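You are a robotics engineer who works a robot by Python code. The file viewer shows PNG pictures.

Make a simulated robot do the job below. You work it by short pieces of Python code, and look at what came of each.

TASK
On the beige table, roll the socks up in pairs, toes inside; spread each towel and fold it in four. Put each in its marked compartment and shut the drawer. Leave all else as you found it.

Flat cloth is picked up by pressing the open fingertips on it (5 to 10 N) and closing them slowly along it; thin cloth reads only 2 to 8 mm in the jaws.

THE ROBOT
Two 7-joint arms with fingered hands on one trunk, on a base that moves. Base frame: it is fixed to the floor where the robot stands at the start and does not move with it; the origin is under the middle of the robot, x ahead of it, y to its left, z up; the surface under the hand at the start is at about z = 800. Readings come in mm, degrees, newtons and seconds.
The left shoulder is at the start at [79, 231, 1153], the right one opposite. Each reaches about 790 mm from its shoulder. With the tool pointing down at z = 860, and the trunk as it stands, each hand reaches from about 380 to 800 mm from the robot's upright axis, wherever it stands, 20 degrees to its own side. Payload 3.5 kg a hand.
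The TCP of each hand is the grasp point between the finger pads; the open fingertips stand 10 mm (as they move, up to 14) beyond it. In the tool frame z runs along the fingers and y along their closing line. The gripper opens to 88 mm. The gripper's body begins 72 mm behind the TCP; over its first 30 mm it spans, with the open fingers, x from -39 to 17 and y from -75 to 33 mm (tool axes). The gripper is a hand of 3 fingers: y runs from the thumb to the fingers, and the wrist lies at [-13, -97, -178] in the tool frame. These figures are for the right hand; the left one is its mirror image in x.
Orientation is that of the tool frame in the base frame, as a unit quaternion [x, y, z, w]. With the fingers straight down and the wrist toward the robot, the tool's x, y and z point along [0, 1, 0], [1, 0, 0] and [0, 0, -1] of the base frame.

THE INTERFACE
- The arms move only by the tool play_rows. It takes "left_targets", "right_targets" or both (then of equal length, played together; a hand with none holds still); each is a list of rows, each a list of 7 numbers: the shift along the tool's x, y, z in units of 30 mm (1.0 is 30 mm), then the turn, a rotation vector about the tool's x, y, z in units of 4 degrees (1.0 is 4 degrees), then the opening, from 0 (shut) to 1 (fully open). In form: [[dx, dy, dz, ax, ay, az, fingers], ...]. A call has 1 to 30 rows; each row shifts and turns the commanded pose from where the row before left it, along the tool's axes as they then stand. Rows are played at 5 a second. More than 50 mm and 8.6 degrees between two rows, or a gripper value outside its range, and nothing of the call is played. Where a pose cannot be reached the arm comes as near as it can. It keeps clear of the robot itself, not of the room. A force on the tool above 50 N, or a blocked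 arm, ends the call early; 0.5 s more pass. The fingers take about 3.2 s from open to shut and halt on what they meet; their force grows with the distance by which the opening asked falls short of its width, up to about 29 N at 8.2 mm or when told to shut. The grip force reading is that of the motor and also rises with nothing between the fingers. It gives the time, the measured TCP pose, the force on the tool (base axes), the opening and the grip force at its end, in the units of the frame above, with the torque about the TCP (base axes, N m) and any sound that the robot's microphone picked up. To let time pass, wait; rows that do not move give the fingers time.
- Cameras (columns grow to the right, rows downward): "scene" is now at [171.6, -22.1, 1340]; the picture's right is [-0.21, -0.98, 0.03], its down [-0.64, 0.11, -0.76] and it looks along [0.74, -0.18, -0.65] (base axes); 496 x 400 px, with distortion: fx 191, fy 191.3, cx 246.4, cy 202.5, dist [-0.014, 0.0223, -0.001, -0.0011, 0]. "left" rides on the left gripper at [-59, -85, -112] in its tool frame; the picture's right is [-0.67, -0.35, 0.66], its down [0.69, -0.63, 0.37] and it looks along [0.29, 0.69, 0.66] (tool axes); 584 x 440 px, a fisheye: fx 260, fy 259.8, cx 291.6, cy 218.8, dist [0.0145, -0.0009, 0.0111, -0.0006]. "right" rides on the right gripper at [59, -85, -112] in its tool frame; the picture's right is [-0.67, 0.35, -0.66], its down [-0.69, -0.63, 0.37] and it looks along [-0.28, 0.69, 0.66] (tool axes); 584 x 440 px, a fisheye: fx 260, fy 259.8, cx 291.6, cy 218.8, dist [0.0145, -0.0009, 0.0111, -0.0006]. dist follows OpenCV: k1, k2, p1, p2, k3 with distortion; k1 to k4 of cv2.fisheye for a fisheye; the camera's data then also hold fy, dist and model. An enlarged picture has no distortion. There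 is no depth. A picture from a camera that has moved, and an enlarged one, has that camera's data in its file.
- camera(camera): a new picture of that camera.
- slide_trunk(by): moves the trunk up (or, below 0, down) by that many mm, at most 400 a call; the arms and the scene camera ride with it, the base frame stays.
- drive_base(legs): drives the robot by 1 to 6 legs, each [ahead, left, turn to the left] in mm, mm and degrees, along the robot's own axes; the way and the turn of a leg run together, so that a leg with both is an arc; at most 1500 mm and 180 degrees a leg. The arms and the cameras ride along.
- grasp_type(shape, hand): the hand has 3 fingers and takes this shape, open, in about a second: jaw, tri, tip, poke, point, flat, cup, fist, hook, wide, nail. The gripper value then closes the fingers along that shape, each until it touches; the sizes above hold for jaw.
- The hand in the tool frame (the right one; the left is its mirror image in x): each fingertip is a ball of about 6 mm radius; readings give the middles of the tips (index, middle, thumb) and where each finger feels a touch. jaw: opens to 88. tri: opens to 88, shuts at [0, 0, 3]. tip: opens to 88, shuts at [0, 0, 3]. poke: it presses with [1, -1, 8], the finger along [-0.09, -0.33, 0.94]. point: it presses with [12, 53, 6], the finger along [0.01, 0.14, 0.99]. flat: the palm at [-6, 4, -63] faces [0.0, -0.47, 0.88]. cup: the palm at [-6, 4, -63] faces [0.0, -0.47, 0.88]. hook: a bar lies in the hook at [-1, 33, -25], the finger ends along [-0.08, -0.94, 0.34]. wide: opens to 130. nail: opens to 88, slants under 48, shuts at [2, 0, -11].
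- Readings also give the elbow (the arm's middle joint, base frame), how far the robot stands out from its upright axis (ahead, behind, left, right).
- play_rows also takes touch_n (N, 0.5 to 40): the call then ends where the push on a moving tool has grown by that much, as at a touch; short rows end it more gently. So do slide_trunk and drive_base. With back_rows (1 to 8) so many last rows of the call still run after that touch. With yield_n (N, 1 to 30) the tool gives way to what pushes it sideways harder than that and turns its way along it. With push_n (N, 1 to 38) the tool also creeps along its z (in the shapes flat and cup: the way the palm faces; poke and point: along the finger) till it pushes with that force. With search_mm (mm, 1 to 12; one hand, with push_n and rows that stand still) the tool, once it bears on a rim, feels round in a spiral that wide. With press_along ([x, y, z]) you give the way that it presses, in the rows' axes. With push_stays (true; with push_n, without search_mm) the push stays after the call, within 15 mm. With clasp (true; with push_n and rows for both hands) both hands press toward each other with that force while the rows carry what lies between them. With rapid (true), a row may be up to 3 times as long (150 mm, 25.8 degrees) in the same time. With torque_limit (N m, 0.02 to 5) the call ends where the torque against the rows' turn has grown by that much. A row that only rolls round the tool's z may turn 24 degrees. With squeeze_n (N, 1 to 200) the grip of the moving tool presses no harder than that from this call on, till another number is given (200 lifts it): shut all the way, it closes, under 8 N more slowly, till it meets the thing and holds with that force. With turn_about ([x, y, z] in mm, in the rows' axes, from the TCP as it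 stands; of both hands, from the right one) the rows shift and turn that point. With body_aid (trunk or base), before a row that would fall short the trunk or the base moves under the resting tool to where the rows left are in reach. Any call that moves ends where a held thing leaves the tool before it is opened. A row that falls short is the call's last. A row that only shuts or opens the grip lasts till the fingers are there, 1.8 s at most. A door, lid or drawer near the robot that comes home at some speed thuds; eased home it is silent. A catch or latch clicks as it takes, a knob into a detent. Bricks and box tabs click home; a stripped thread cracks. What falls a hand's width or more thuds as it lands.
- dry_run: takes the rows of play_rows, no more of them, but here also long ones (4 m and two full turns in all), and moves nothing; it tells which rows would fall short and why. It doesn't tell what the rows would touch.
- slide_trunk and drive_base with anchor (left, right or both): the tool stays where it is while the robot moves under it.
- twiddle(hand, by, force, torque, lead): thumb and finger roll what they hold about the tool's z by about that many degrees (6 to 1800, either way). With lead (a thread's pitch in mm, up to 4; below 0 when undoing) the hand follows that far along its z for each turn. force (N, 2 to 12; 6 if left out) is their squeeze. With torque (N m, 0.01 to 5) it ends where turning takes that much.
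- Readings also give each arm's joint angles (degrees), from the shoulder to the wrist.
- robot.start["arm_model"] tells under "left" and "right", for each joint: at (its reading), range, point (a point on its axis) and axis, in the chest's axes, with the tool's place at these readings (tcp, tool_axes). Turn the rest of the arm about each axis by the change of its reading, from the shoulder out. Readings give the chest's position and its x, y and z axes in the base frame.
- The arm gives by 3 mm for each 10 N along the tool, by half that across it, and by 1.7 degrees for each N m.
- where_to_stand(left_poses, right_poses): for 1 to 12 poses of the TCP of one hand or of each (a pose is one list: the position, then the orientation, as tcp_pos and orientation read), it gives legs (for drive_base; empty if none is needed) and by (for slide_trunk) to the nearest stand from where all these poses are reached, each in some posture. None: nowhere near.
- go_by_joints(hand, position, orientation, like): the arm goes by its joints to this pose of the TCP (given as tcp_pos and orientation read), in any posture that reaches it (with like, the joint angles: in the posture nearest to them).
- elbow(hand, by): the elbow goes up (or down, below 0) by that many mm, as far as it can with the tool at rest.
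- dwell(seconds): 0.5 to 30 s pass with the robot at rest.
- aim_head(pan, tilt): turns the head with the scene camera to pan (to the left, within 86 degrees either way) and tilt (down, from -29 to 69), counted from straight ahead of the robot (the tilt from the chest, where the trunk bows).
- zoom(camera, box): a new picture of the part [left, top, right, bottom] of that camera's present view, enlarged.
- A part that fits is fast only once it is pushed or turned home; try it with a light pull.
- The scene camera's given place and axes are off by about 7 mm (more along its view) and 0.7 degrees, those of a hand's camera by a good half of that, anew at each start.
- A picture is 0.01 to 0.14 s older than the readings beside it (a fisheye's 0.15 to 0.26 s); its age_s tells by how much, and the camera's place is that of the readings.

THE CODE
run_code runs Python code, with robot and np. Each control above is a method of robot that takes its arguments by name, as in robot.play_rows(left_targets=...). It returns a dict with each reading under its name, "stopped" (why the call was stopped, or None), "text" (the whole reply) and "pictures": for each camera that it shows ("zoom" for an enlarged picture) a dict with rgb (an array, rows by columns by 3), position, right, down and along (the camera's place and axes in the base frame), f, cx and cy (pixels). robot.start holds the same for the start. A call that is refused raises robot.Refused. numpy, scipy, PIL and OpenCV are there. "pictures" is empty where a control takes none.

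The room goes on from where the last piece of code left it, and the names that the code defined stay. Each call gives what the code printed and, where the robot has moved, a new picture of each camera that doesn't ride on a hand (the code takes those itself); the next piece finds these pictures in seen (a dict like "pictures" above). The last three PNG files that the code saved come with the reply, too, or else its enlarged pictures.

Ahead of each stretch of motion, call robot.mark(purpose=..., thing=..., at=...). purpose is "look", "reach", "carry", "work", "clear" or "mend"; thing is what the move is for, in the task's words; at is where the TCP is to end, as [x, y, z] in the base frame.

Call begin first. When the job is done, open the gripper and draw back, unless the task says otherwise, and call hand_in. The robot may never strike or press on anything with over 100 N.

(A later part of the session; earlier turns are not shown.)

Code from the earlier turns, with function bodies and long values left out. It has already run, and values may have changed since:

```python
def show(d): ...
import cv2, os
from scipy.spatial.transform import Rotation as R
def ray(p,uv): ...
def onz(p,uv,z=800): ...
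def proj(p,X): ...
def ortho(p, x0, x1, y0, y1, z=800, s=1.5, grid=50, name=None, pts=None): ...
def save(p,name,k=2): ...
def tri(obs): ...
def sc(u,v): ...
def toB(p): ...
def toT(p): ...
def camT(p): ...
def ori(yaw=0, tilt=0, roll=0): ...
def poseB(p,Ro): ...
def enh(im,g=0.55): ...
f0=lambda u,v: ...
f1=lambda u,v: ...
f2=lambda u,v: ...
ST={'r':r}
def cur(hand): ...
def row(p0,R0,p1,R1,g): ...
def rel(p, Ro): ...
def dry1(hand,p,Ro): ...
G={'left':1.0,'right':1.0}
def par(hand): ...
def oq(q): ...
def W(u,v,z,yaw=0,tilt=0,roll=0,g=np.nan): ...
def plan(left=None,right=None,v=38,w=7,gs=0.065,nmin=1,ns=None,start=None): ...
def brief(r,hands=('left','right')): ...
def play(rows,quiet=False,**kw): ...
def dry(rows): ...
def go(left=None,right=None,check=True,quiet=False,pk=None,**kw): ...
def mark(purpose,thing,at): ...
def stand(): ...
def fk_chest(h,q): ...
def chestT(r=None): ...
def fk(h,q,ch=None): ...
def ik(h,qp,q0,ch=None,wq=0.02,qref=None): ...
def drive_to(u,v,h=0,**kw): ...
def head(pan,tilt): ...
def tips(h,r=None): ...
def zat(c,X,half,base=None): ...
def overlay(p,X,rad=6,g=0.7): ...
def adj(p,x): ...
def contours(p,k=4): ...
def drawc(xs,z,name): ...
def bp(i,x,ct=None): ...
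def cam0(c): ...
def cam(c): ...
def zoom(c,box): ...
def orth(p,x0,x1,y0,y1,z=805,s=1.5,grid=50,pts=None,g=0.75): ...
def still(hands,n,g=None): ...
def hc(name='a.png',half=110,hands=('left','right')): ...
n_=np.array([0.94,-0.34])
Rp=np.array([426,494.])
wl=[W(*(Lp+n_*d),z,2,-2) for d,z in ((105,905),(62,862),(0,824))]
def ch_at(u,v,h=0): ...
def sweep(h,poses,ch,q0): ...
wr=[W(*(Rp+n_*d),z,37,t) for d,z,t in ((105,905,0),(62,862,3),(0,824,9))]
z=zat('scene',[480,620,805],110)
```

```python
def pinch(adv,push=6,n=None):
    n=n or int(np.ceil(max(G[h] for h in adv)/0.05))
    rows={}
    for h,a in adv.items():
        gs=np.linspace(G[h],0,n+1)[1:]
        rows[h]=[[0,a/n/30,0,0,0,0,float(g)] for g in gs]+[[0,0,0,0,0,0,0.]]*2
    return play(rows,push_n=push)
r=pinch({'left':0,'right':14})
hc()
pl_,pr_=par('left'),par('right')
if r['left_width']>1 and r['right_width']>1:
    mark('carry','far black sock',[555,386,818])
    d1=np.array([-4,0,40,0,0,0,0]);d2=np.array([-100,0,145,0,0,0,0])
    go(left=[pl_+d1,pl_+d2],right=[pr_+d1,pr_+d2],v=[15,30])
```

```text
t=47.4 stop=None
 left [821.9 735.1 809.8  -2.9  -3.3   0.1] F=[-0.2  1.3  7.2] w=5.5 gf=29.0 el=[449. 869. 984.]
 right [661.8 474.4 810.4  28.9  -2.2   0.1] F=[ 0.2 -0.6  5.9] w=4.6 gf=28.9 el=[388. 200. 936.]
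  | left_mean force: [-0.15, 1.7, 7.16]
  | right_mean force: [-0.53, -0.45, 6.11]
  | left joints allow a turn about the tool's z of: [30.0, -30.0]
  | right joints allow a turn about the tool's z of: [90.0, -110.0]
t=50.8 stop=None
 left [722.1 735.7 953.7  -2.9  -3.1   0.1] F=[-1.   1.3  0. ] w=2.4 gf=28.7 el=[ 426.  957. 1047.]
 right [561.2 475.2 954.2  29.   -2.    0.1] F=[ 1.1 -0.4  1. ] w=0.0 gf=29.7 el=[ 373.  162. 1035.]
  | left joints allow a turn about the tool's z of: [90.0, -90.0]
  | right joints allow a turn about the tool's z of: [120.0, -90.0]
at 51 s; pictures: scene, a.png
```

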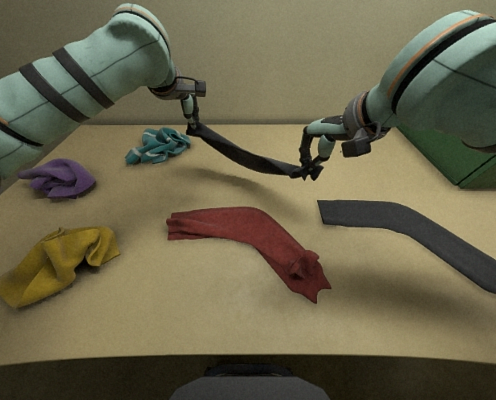

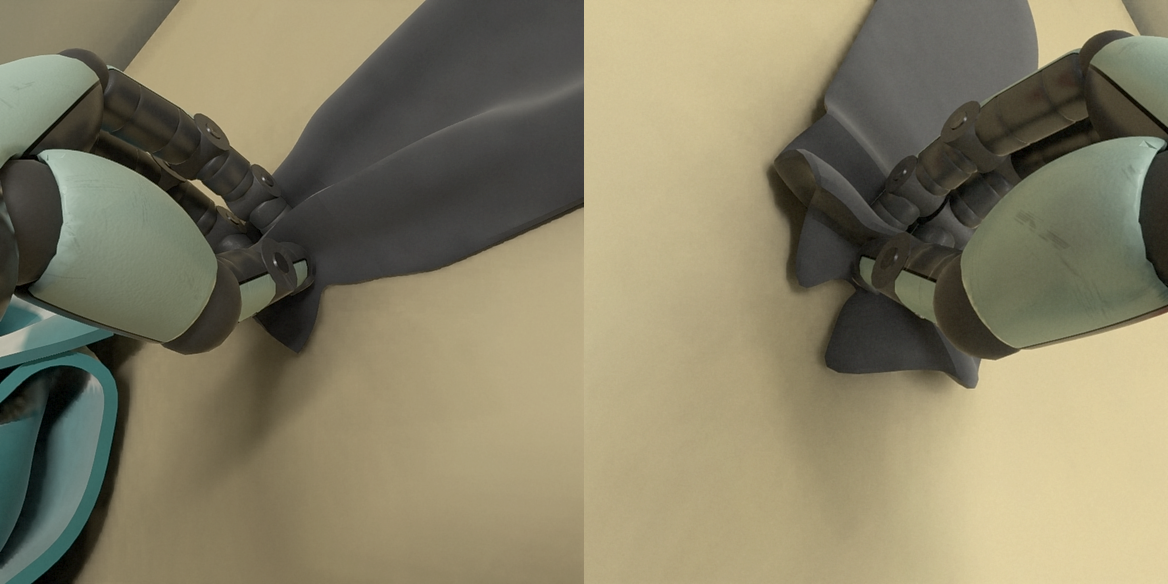

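```python
def ch_hi(u,v,h=0):
    Rz=R.from_euler('z',h,degrees=True).as_matrix(); C=R.from_euler('y',9.3,degrees=True).as_matrix()
    return Rz@np.array([22.8,0,1131.4])+[u,v,0], Rz@C
qR=np.array(ST['r']['right_joint angles'])
for st in ((0,250),(0,320),(-40,320),(20,380),(-20,380)):
    ch=ch_hi(*st); print(st)
    for (u,v,yaw) in ((375,103,29),(450,150,29),(510,210,60),(530,280,85)):
        o1=sweep('right',[W(u,v,815,yaw,t) for t in (0,-20,-35)],ch,qR);o2=sweep('right',[W(u,v,815,yaw,t) for t in (0,20,40,55,70)],ch,qR)
        print('  ',(u,v,yaw),[round(e) for q,e,_ in o1[::-1]+o2[1:]],o1[-1][0].round(),o1[-1][2][2].round(),o2[-1][0].round(),o2[-1][2][2].round())
```

```text
(0, 250)
   (375, 103, 29) [0, 0, 0, 0, 0, 0, 0] [  9.  62. -49. 136. -23. -43.  89.] 965.0 [  78.   38.  -84.   85.  139. -122.   77.] 1063.0
   (450, 150, 29) [0, 0, 0, 0, 0, 0, 0] [ 24.  51. -51. 125.  -9. -46.  80.] 931.0 [  82.   20.  -80.   51.  142. -132.   68.] 1052.0
   (510, 210, 60) [0, 0, 0, 0, 0, 0, 17] [ 37.  43. -46.  99.  86. -22. -28.] 933.0 [  90.   -8.  -81.   11.  120. -125.   21.] 1058.0
   (530, 280, 85) [0, 0, 0, 0, 0, 9, 33] [ 45.  18. -28.  71. 116. -67. -54.] 909.0 [  93.  -17.  -83.   11.  106. -113.   -2.] 1062.0
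(0, 320)
   (375, 103, 29) [0, 0, 0, 0, 0, 0, 0] [-12.  60. -22. 133. -11. -19.  64.] 972.0 [  77.   48.  -85.   90.  137. -120.   70.] 1076.0
   (450, 150, 29) [0, 0, 0, 0, 0, 0, 0] [  9.  54. -33. 125.   1. -29.  60.] 936.0 [  80.   32.  -83.   61.  141. -128.   63.] 1063.0
   (510, 210, 60) [0, 0, 0, 0, 0, 0, 0] [ 26.  42. -28.  99. 104. -38. -43.] 911.0 [  86.    5.  -80.   27.  123. -131.   27.] 1052.0
   (530, 280, 85) [0, 0, 0, 0, 0, 0, 7] [ 42.  25. -23.  73. 123. -75. -55.] 908.0 [  89.  -12.  -78.   11.  102. -119.   -3.] 1054.0
(-40, 320)
   (375, 103, 29) [0, 0, 0, 0, 0, 0, 0] [ -4.  58. -23. 128.   2. -20.  54.] 958.0 [  78.   43.  -85.   78.  139. -123.   64.] 1074.0
   (450, 150, 29) [0, 0, 0, 0, 0, 0, 0] [ 15.  51. -32. 118.   9. -28.  52.] 928.0 [  81.   22.  -78.   40.  138. -134.   55.] 1053.0
   (510, 210, 60) [0, 0, 0, 0, 0, 0, 19] [ 31.  36. -24.  89. 107. -45. -46.] 906.0 [  88.   -1.  -78.   11.  113. -121.   11.] 1058.0
   (530, 280, 85) [0, 0, 0, 0, 0, 6, 28] [ 49.  21. -21.  58. 126. -80. -59.] 929.0 [  90.  -10.  -80.   11.  100. -111.   -9.] 1060.0
(20, 380)
   (375, 103, 29) [0, 0, 0, 0, 0, 0, 0] [-25.  62.  -8. 129.  -5.  -4.  52.] 1004.0 [  75.   58.  -88.   97.  133. -116.   63.] 1094.0
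   (450, 150, 29) [0, 0, 0, 0, 0, 0, 0] [ -3.  59. -21. 125.   8. -17.  48.] 960.0 [  79.   43.  -85.   73.  139. -124.   61.] 1074.0
   (510, 210, 60) [0, 0, 0, 0, 0, 0, 0] [ 18.  45. -18. 100. 114. -46. -50.] 912.0 [  84.   24.  -86.   56.  128. -129.   37.] 1064.0
   (530, 280, 85) [0, 0, 0, 0, 0, 0, 0] [ 36.  31. -20.  78. 129. -80. -55.] 906.0 [  83.   11.  -80.   52.  113. -131.   21.] 1047.0
(-20, 380)
   (375, 103, 29) [0, 0, 0, 0, 0, 0, 0] [-16.  63. -12. 125.   9.  -6.  43.] 994.0 [  77.   54.  -87.   86.  136. -119.   59.] 1089.0
   (450, 150, 29) [0, 0, 0, 0, 0, 0, 0] [  5.  57. -24. 118.  18. -18.  40.] 952.0 [  79.   36.  -83.   57.  139. -129.   54.] 1066.0
   (510, 210, 60) [0, 0, 0, 0, 0, 0, 0] [ 24.  40. -17.  91. 115. -52. -51.] 907.0 [  83.   13.  -76.   31.  117. -131.   23.] 1049.0
   (530, 280, 85) [0, 0, 0, 0, 0, 0, 0] [ 43.  28. -18.  65. 130. -85. -57.] 921.0 [  85.   -1.  -72.   24.   98. -123.   -0.] 1047.0
at 51 s; pictures: none, as the robot has not moved
```

```python
mark('carry','far black sock',[555,386,818])
drive_to(5,360,0)
r=robot.slide_trunk(by=100,anchor='both');ST['r']=r;brief(r);print(r['trunk travel left (down, up)'],r['chest position'])
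head(0,48)
S=cam('scene')
save(orth(S,250,800,0,850,s=1.3),'a.png',1)
```

```text
stand [  9.9 365.8  -0.5]
t=53.1 stop=None
 left [705.1 495.2 954.3  -2.9  -3.2   0.2] F=[0.  0.6 1. ] w=2.4 gf=28.4 el=[ 410.  718. 1047.]
 right [543.8 234.8 954.2  29.   -1.9   0.2] F=[ 0.4 -1.9  1.3] w=0.0 gf=29.2 el=[ 355.  -77. 1035.]
t=55.3 stop=None
 left [705.4 496.3 952.9  -2.9  -3.    0. ] F=[-1.   1.2  1. ] w=2.4 gf=28.8 el=[ 373.  695. 1109.]
 right [544.6 236.4 953.4  28.9  -1.9   0.1] F=[-0.  -0.6  2. ] w=0.0 gf=28.6 el=[ 312.  -68. 1080.]
[-209.0, 245.0] [78.3, 353.9, 1128.8]
at 57 s; pictures: scene, a.png
```

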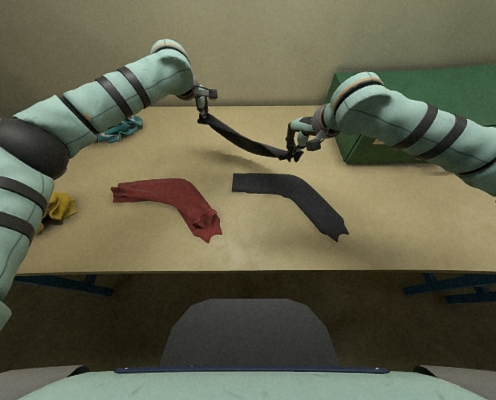

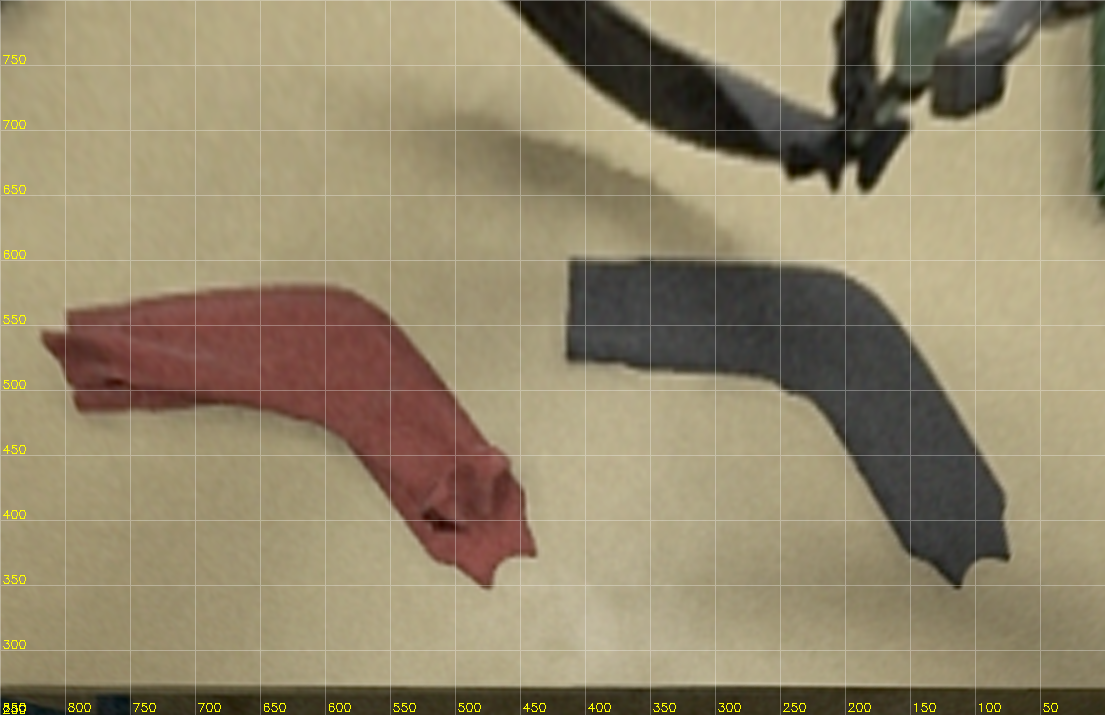

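```python
n_=np.array([0.87,-0.49]); Lp=np.array([555,386.]);Rp=np.array([406,121.])
st_=((112,900),(66,858),(3,821))
go(left=[W(*(Lp+n_*d),z,-1,-2) for d,z in st_],right=[W(*(Rp+n_*d),z,30,-2) for d,z in st_],v=[28,14,12])
print(ST['r']['left_joint angles'],ST['r']['right_joint angles'])
z=zat('scene',[480,250,805],85)
save(enh(z['rgb'],.55),'a.png',1.8)
```

```text
t=61.1 stop=None
 left [559.  384.6 820.2  -1.3  -2.   -0. ] F=[-1.4  1.5  1.3] w=2.4 gf=29.0 el=[ 362.  670. 1034.]
 right [408.9 118.6 819.5  30.   -1.8  -0.2] F=[ 0.7 -0.   2.1] w=0.0 gf=29.3 el=[ 149. -163. 1055.]
  | left joints allow a turn about the tool's z of: [140.0, -80.0]
  | right joints allow a turn about the tool's z of: [70.0, -270.0]
[73.4, 32.6, -72.8, 94.9, 58.5, -91.4, 109.0] [24.6, 77.9, -38.8, 132.4, 56.7, -55.2, 52.1]
at 61 s; pictures: scene, a.png
```

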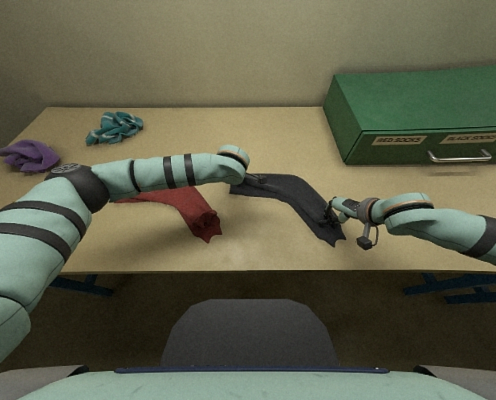

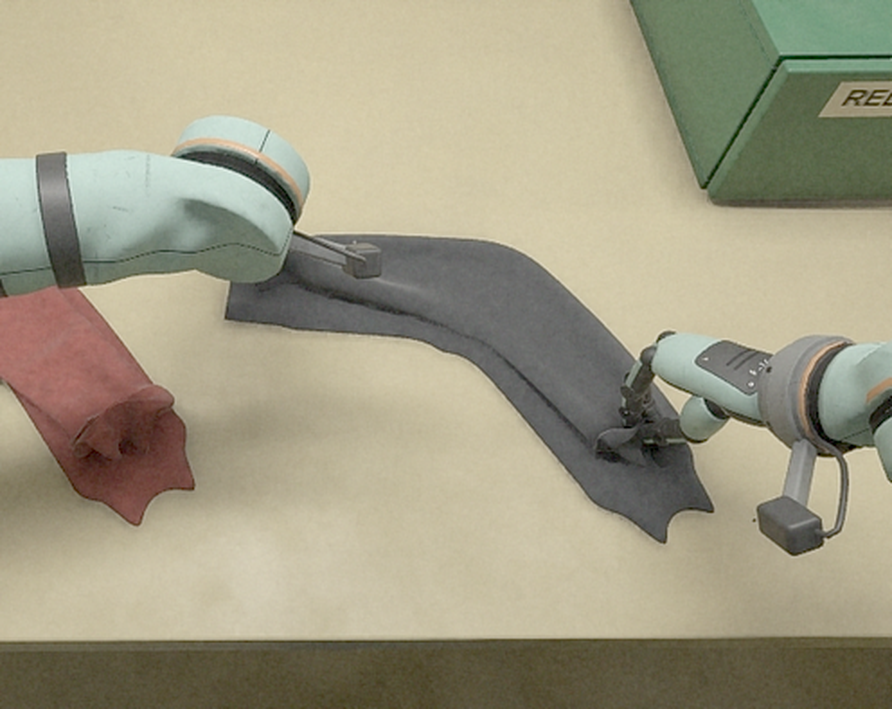

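```python
mark('carry','far black sock',[551,389,814])
e_=np.array([np.cos(np.radians(30)),np.sin(np.radians(30))])
Lq=Lp-5*n_;Rq=Rp-5*n_
go(left=[W(*Lq,814,-1,-2,g=0)],right=[W(*Rq,813.5,30,-2,g=0)],v=4)
mark('clear','black socks',[*Rq,840])
go(left=[W(*Lq,814.5,-1,-2,g=0.5)],right=[W(*(Rq-17*e_),814,30,-2,g=0.47)],gs=0.05)
hc()
```

```text
t=62.1 stop=None
 left [550.5 388.  814.5  -0.8  -1.9   0.1] F=[1.3 0.3 3.2] w=2.4 gf=29.0 el=[ 359.  674. 1029.]
 right [402.4 122.9 814.4  30.   -2.1   0.3] F=[ 2.  -1.1  4.1] w=0.0 gf=28.5 el=[ 145. -162. 1050.]
  | left joints allow a turn about the tool's z of: [150.0, -50.0]
  | right joints allow a turn about the tool's z of: [100.0, -270.0]
t=64.7 stop=None
 left [550.6 388.4 813.7  -0.8  -2.3   0.2] F=[0.3 0.4 2. ] w=43.6 gf=0.1 el=[ 358.  674. 1029.]
 right [386.5 115.7 813.1  29.9  -2.2  -0. ] F=[ 0.5 -1.5  2.8] w=36.5 gf=0.1 el=[ 131. -167. 1059.]
  | left joints allow a turn about the tool's z of: [150.0, -50.0]
  | right joints allow a turn about the tool's z of: [110.0, -270.0]
at 65 s; pictures: scene, a.png
```

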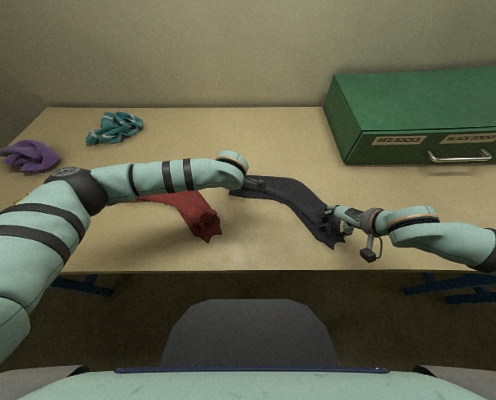

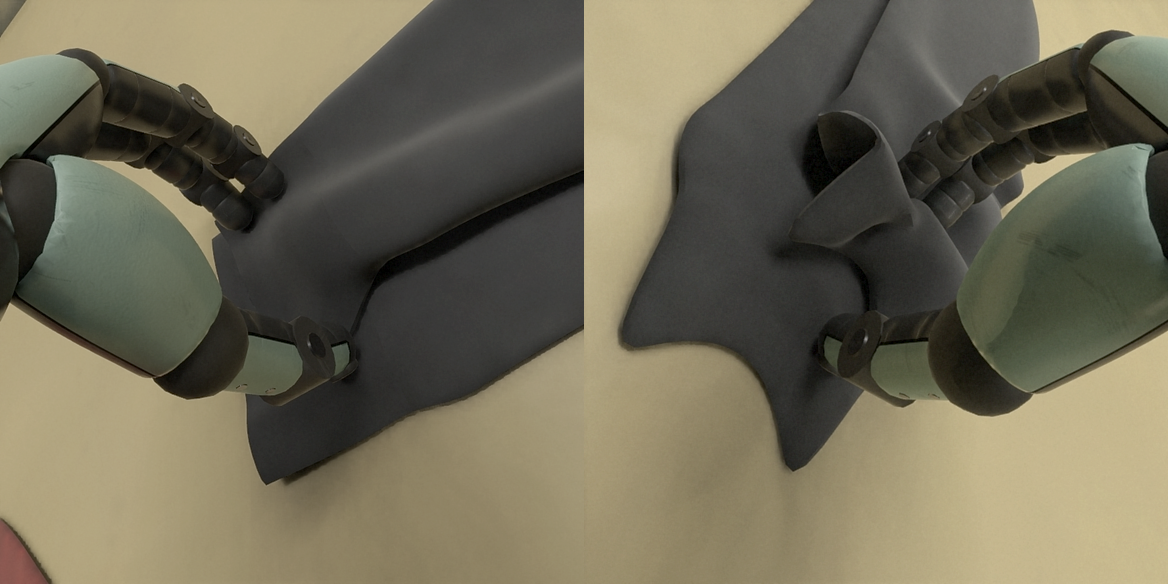

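```python
mark('clear','black socks',[500,620,960])
go(left=[W(550,392,850,-1,-2),W(500,620,960,-10,0)],v=[15,38])
S=zoom('scene',[225,150,375,270])
a=orth(S,320,640,30,450,s=2.2,grid=20,g=0.55,pts=tips('right'));save(a,'a.png',1)
save(orth(cam('right'),320,500,30,210,s=4,grid=20,g=0.55,pts=tips('right')),'b.png',1)
print(tips('right'))
```

```text
t=68.5 stop=None
 left [499.8 620.6 958.7 -10.   -0.1  -0.4] F=[-0.6  0.2  1.6] w=43.6 gf=0.0 el=[ 217.  869. 1156.]
  | left joints allow a turn about the tool's z of: [110.0, -70.0]
[[407.  133.8 811.1]
 [414.8 121.4 811.5]
 [363.  103.1 810.9]]
at 69 s; pictures: scene, a.png, b.png
```

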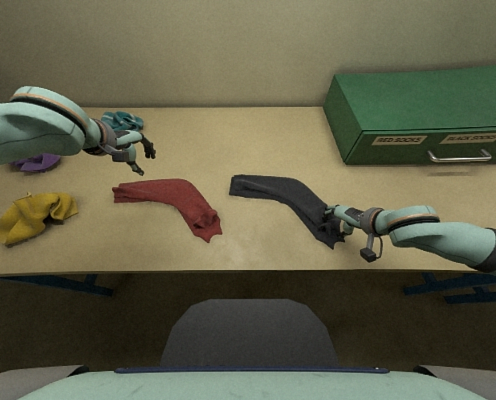

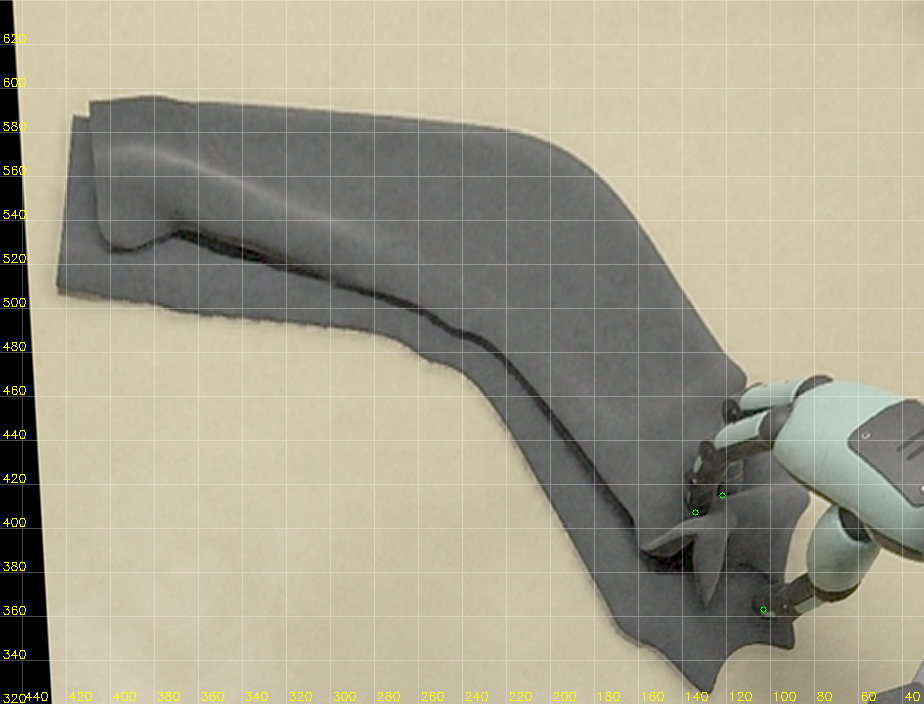

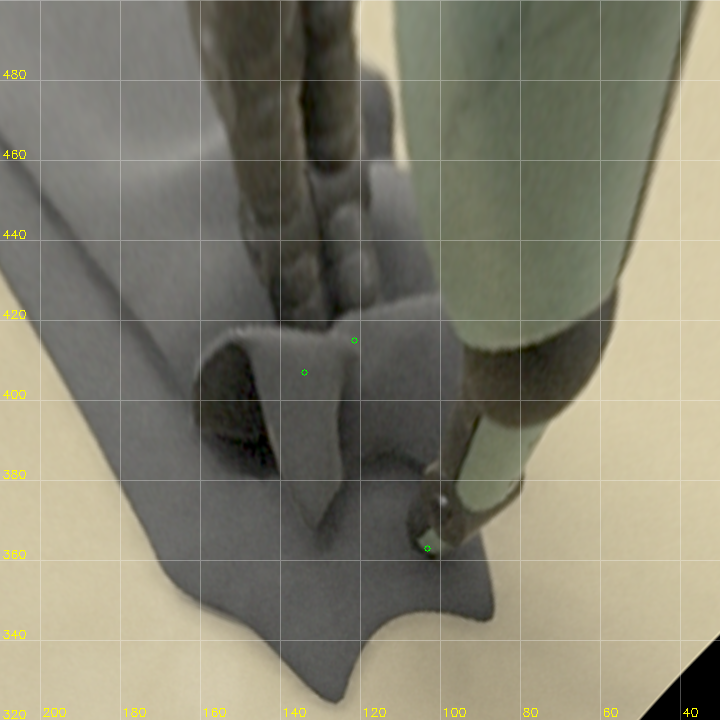

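```python
mark('work','black socks',[392,130,812])
go(right=[W(384,118,826,28,-2,g=0.56),W(379,123,823,27,-2,g=0.6),W(379,123,815,27,-3,g=0.6)],v=8)
r=play(still(['right'],4),push_n=6)
r=pinch({'right':18})
def look(name='a.png',c=None,half=45,g=0.55,hand='right',hh=110):
    c=par(hand)[:3] if c is None else c
    z1=zat('scene',c,half); z2=zat(hand,c,hh)
    a=cv2.resize(enh(z1['rgb'],g),None,fx=584/394,fy=584/394,interpolation=cv2.INTER_CUBIC)
    save(np.hstack([a[:584],enh(z2['rgb'],g)]),name,1)
look()
```

```text
t=70.4 stop=None
 right [379.3 122.4 814.7  27.1  -3.1  -0. ] F=[-0.4 -1.7  0.8] w=50.8 gf=0.0 el=[ 125. -166. 1050.]
  | right joints allow a turn about the tool's z of: [100.0, -280.0]
t=71.7 stop=None
 right [379.4 122.6 812.3  27.1  -3.   -0. ] F=[ 0.6 -1.4  7.5] w=53.0 gf=0.1 el=[ 126. -166. 1048.]
  | left_mean force: [-0.57, 0.36, 1.72]
  | right_mean force: [-0.31, -1.91, 3.48]
  | right joints allow a turn about the tool's z of: [100.0, -280.0]
t=75.0 stop=None
 right [395.4 131.1 812.9  27.1  -3.2   0. ] F=[-1.4 -1.1  6.3] w=0.0 gf=29.2 el=[ 139. -159. 1036.]
  | left_mean force: [-0.42, 0.35, 1.65]
  | right_mean force: [-0.11, -0.75, 7.29]
  | right joints allow a turn about the tool's z of: [100.0, -280.0]
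at 75 s; pictures: scene, a.png
```

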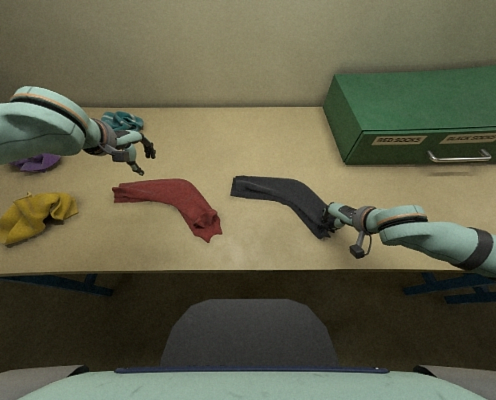

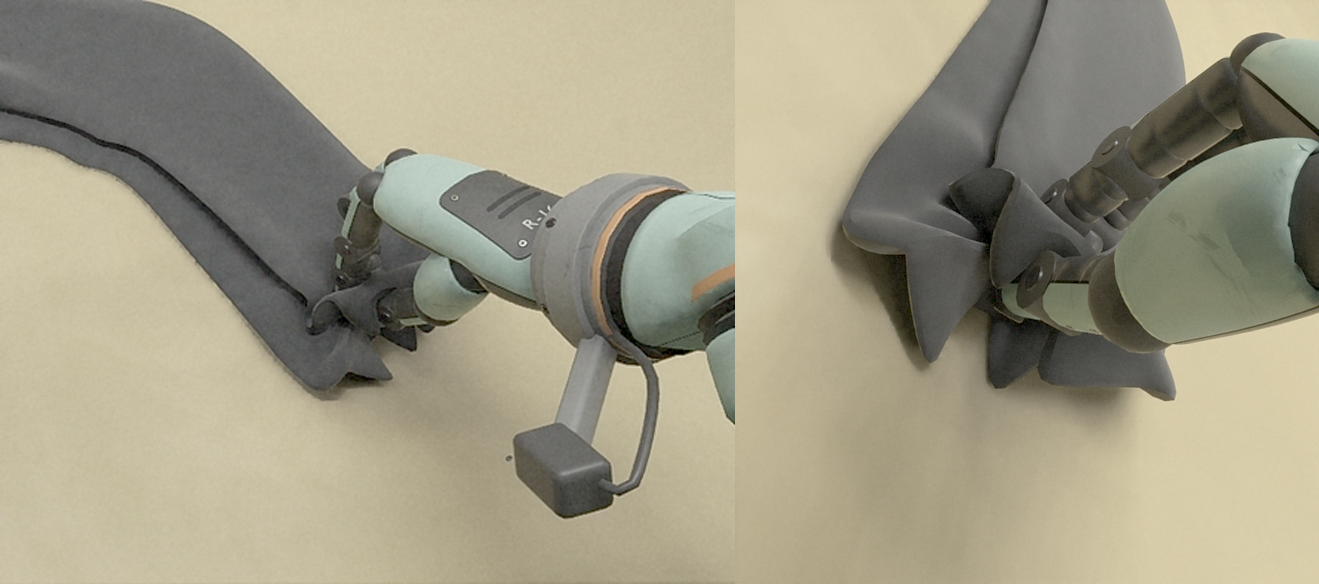

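```python
def along(p,yaw,d,side=0): 
    a=np.radians(yaw); return np.array(p[:2])+d*np.array([np.cos(a),np.sin(a)])+side*np.array([-np.sin(a),np.cos(a)])
p0=par('right')
mark('work','black socks',[*along(p0,27,50),828])
go(right=[W(*along(p0,27,6),835,27,15),W(*along(p0,27,28,3),846,27,45),W(*along(p0,27,52,5),829,27,70)],v=10,w=6)
print(ST['r']['right_joint angles'])
look()
```

```text
t=78.3 stop=None
 right [439.9 158.8 828.7  26.7  70.1  -0.2] F=[-0.8  1.5  8. ] w=0.0 gf=29.2 el=[ 361.   22. 1070.]
  | right joints allow a turn about the tool's z of: [80.0, -40.0]
[78.7, 40.1, -80.3, 72.0, 142.3, -130.5, 68.9]
at 78 s; pictures: scene, a.png
```

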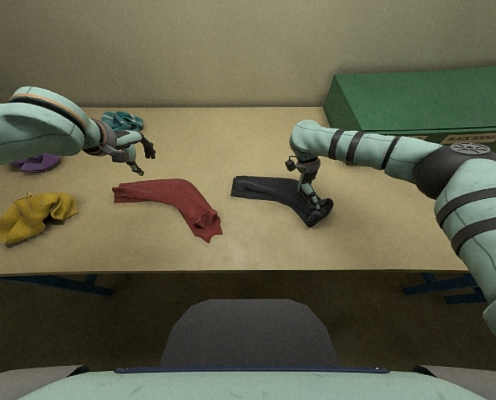

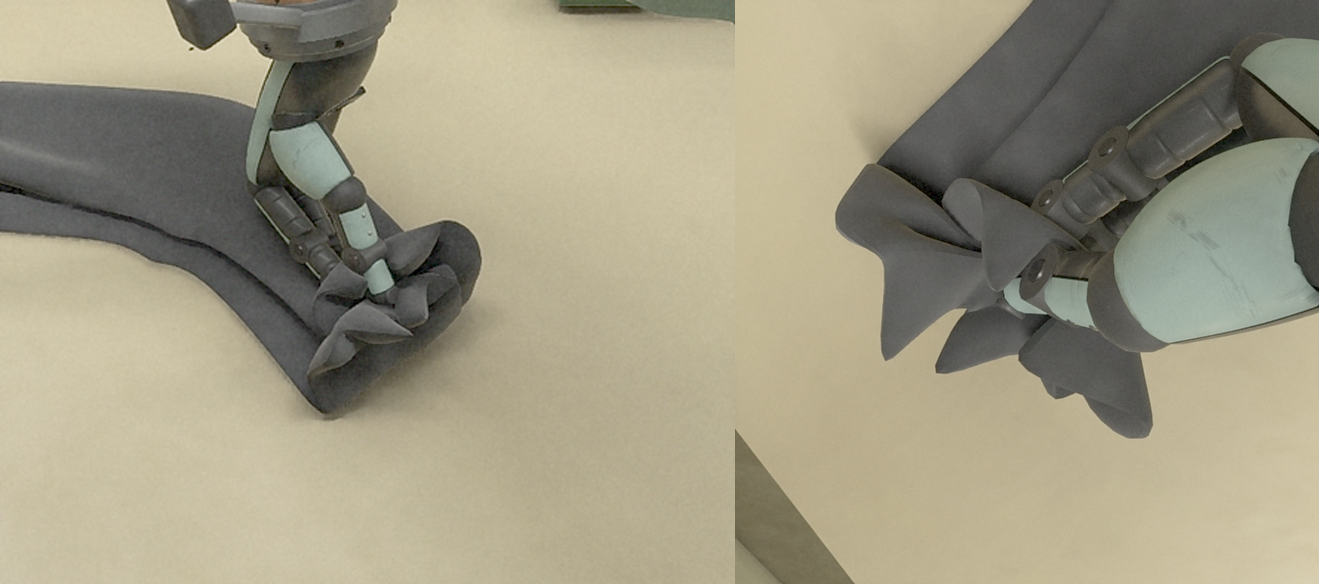

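```python
p1=par('right')
go(right=[W(*along(p1,27,14),831,27,62,g=0),W(*along(p1,27,16),836,27,58,g=0.25),W(*along(p1,27,40),856,27,45,g=0.35),W(*along(p1,27,10),880,27,5,g=0.7)],v=10,w=6)
look(c=[425,150,810],hh=120)
```

```text
t=82.0 stop=None
 right [448.5 161.7 877.7  27.1   5.2   0.2] F=[-0.3 -1.3  1.1] w=58.7 gf=0.0 el=[ 227. -129. 1050.]
  | right joints allow a turn about the tool's z of: [60.0, -130.0]
at 82 s; pictures: scene, a.png
```

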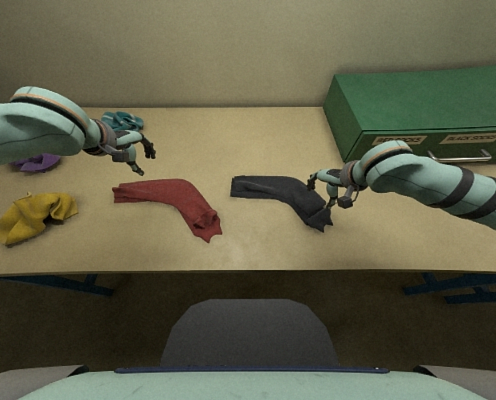

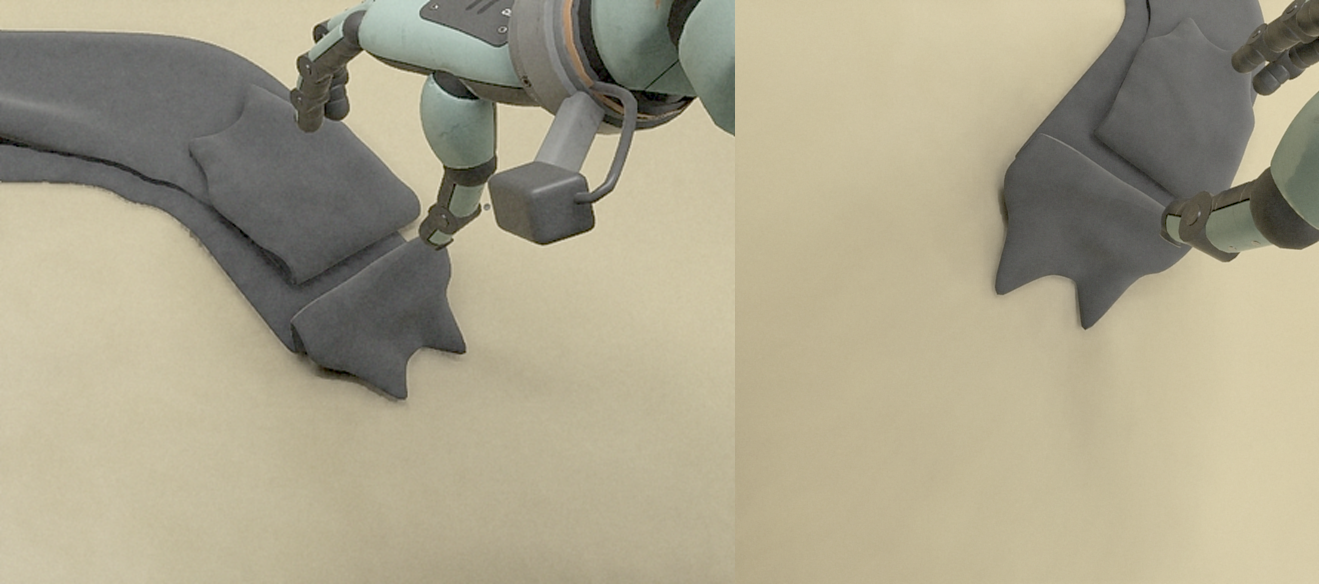

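```python
S=zoom('scene',[225,150,375,270])
save(orth(S,320,640,30,450,s=2.2,grid=20,g=0.55),'a.png',1)
z=zat('right',[410,150,808],55); save(enh(z['rgb'],0.5),'b.png',1.3)
z=zat('left',[410,150,808],35); save(enh(z['rgb'],0.5),'c.png',1.3)
```

```text
at 82 s; pictures: a.png, b.png, c.png
```

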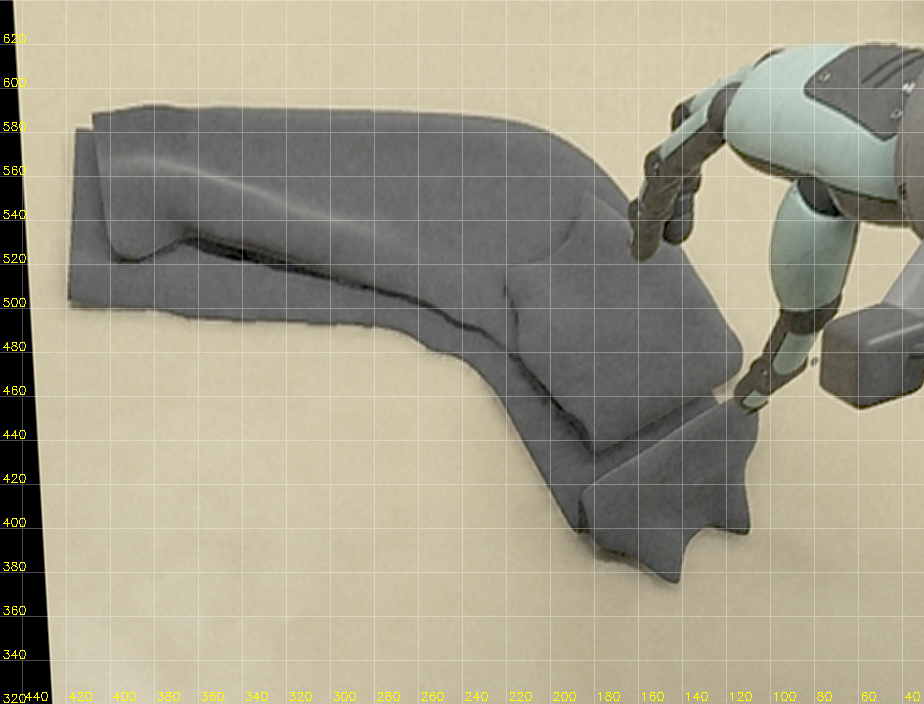

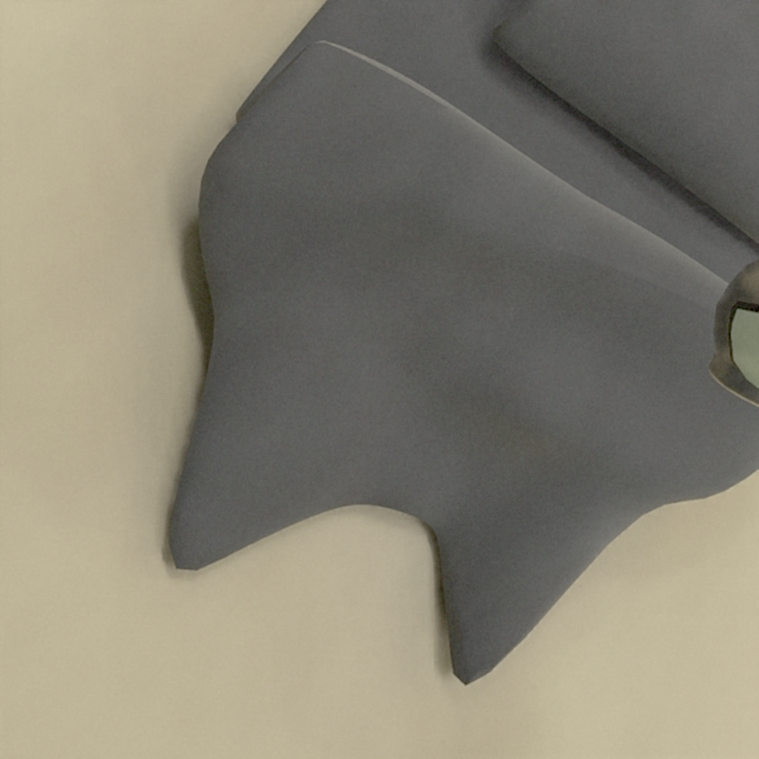

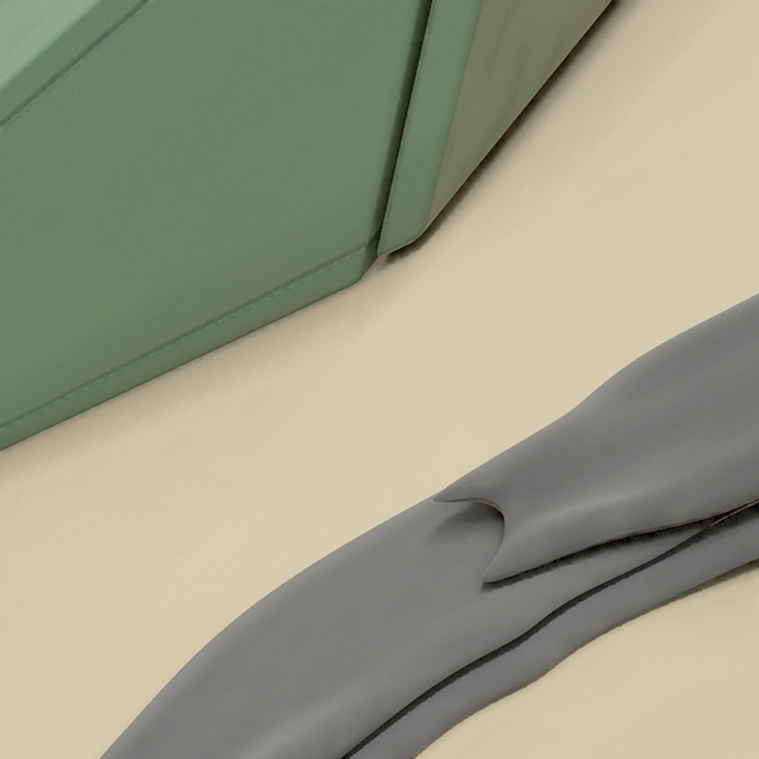

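```python
mark('mend','black socks',[511,182,816])
go(left=[W(556,270,865,-70,-15,g=0.1),W(556,240,817,-70,-15,g=0.0)],right=[W(500,176,850,31,-5,g=0.15),W(510,182,821,31,-4,g=0.0)],v=[38,14])
r=play(still(['left'],6),push_n=7,push_stays=True)
r=play(still(['right'],6),push_n=4)
brief(r)
look(c=[490,190,810],hh=120)
```

```text
t=86.8 stop=None
 left [555.7 240.8 815.5 -70.4 -14.5  -0.1] F=[0.1 0.9 1.9] w=0.0 gf=29.2 el=[355. 611. 998.]
 right [510.5 183.1 821.6  30.9  -4.4  -0.1] F=[ 0.3 -0.5  1.6] w=0.0 gf=29.0 el=[ 230. -100.  992.]
  | left joints allow a turn about the tool's z of: [50.0, 0.0]
  | right joints allow a turn about the tool's z of: [110.0, -260.0]
t=88.4 stop=None
 left [556.3 239.3 811.2 -70.2 -14.6  -0. ] F=[-1.2  1.9  3.7] w=0.0 gf=29.0 el=[355. 608. 996.]
  | left_mean force: [-0.7, 1.14, 2.7]
  | left_still pressing with: 7
  | right_mean force: [0.27, -0.46, 1.7]
  | left joints allow a turn about the tool's z of: [50.0, 0.0]
t=90.0 stop=None
 right [510.3 183.6 818.9  30.9  -4.4  -0.1] F=[ 0.4 -0.8  1.6] w=0.0 gf=28.6 el=[230. -99. 991.]
  | left_mean force: [-1.7, 1.91, 5.78]
  | left_still pressing with: 7
  | right_mean force: [0.28, -0.59, 1.71]
  | right joints allow a turn about the tool's z of: [120.0, -260.0]
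t=90.0 stop=None
 left [556.6 239.  810.7 -70.2 -14.6  -0. ] F=[-2.2  1.9  6.1] w=0.0 gf=29.1 el=[354. 607. 996.]
 right [510.3 183.6 818.9  30.9  -4.4  -0.1] F=[ 0.4 -0.8  1.6] w=0.0 gf=28.6 el=[230. -99. 991.]
  | left_mean force: [-1.7, 1.91, 5.78]
  | left_still pressing with: 7
  | right_mean force: [0.28, -0.59, 1.71]
  | right joints allow a turn about the tool's z of: [120.0, -260.0]
at 90 s; pictures: scene, a.png
```

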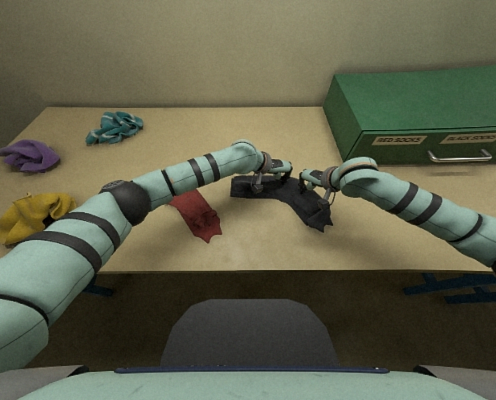

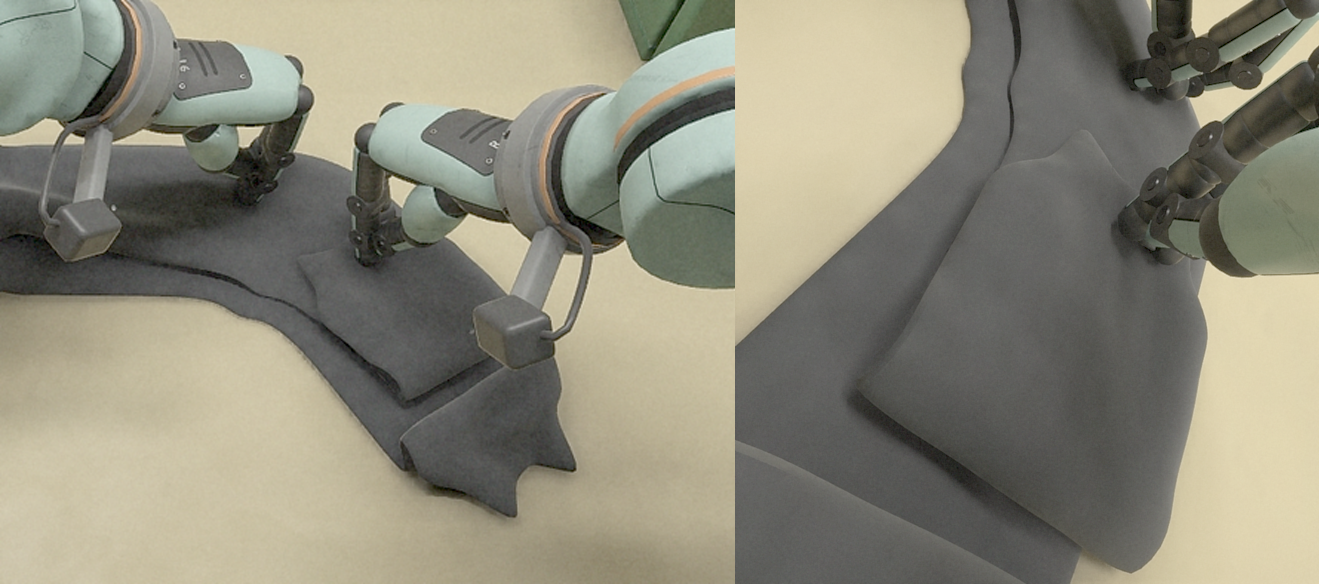

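```python
p0=par('right')
go(right=[W(*p0[:2],815,31,-4),W(*along(p0,31,-45,4),815,31,-4)],v=[2,7])
look(c=[460,160,810],hh=120)
```

```text
t=92.2 stop=None
 right [469.7 163.9 815.4  31.   -4.    0.2] F=[1.1 0.6 1.4] w=0.0 gf=29.2 el=[ 197. -124. 1000.]
  | left_still pressing with: 7
  | right joints allow a turn about the tool's z of: [110.0, -270.0]
at 92 s; pictures: scene, a.png
```

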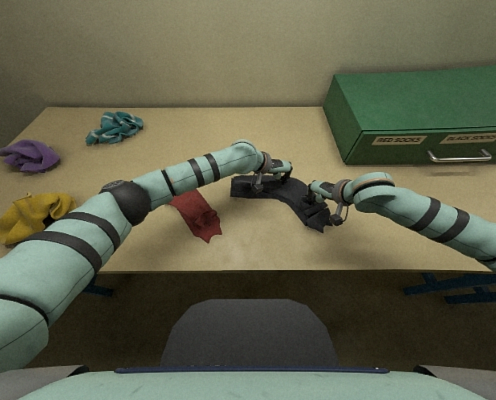

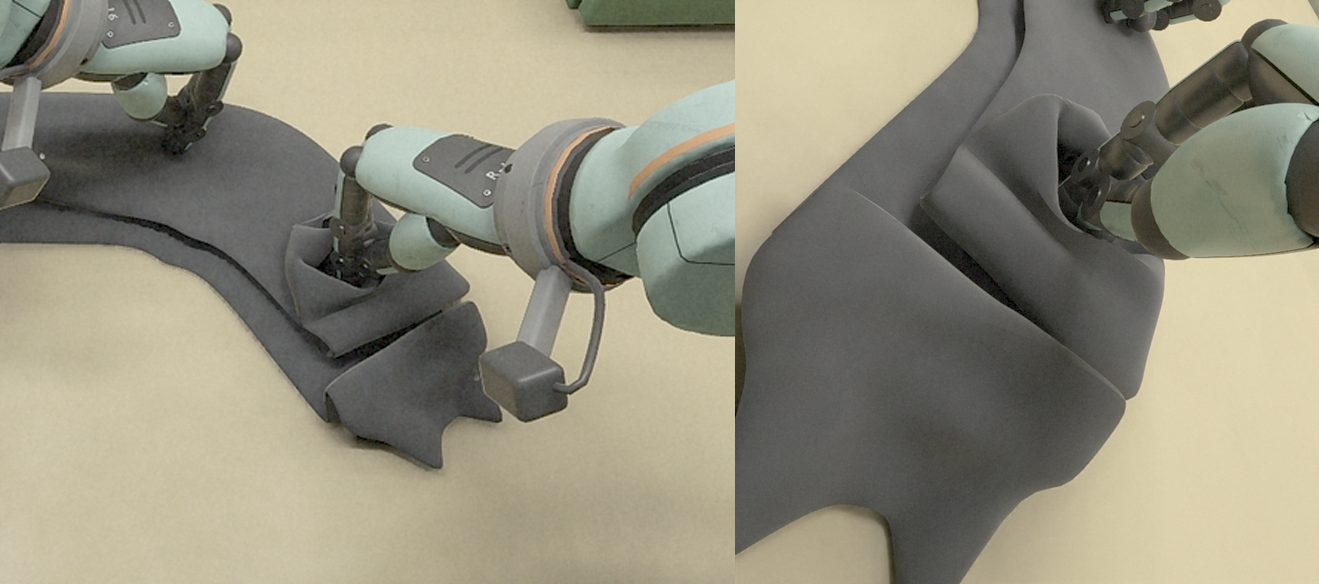

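```python
p0=par('right')
go(right=[W(*along(p0,31,-42,4),815.5,31,-4)],v=7)
look(c=[430,140,810],hh=120)
```

```text
t=94.0 stop=None
 right [431.3 145.7 815.8  31.1  -3.8  -0.2] F=[ 0.7 -0.4  2.9] w=0.0 gf=29.1 el=[ 165. -145. 1015.]
  | left_still pressing with: 7
  | right joints allow a turn about the tool's z of: [100.0, -270.0]
at 94 s; pictures: scene, a.png
```

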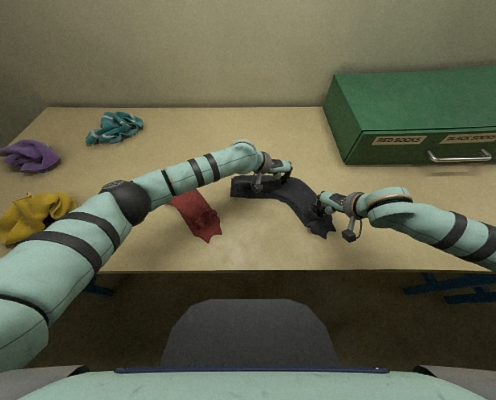

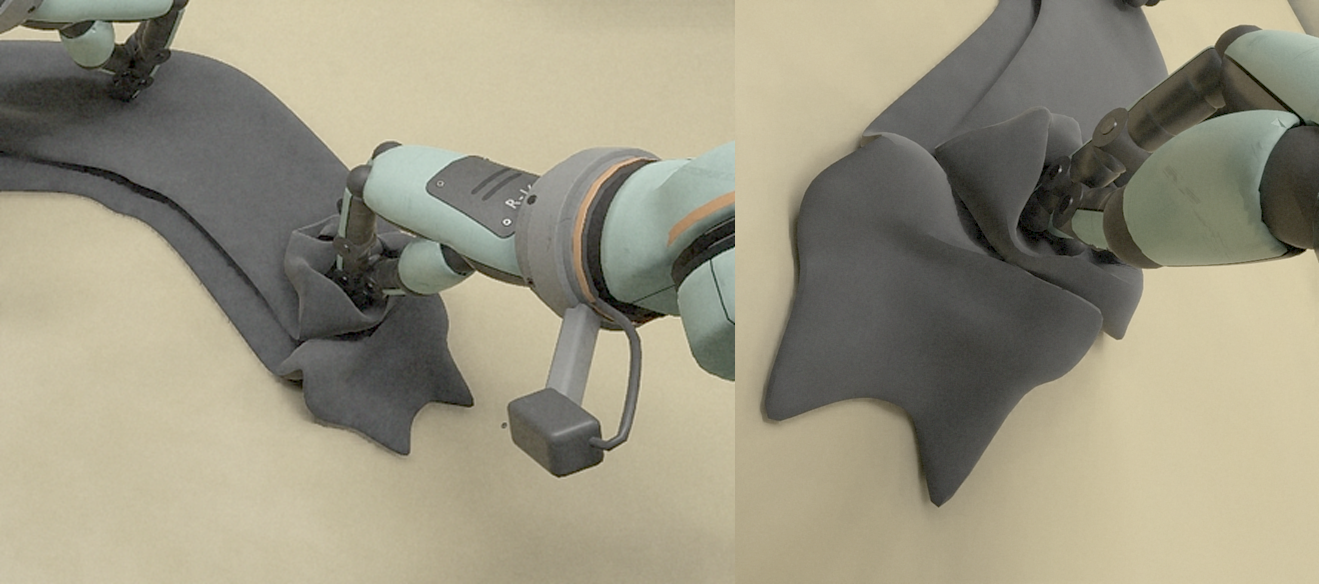

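```python
p0=par('right')
mark('reach','black socks',[385,122,812])
go(right=[W(*along(p0,31,-2),838,31,-4,g=0.0),W(*along(p0,31,-40),850,29,-4,g=0.35)],v=[8,12])
look(c=[420,140,810],hh=120)
S=zoom('scene',[255,160,375,256])
save(orth(S,330,560,50,300,s=3,grid=20,g=0.55),'b.png',1)
```

```text
t=96.2 stop=None
 right [397.5 125.2 850.2  29.2  -4.   -0. ] F=[ 0.7 -0.7  1.4] w=29.9 gf=0.1 el=[ 136. -166. 1062.]
  | left_still pressing with: 7
  | right joints allow a turn about the tool's z of: [60.0, -280.0]
at 96 s; pictures: scene, a.png, b.png
```

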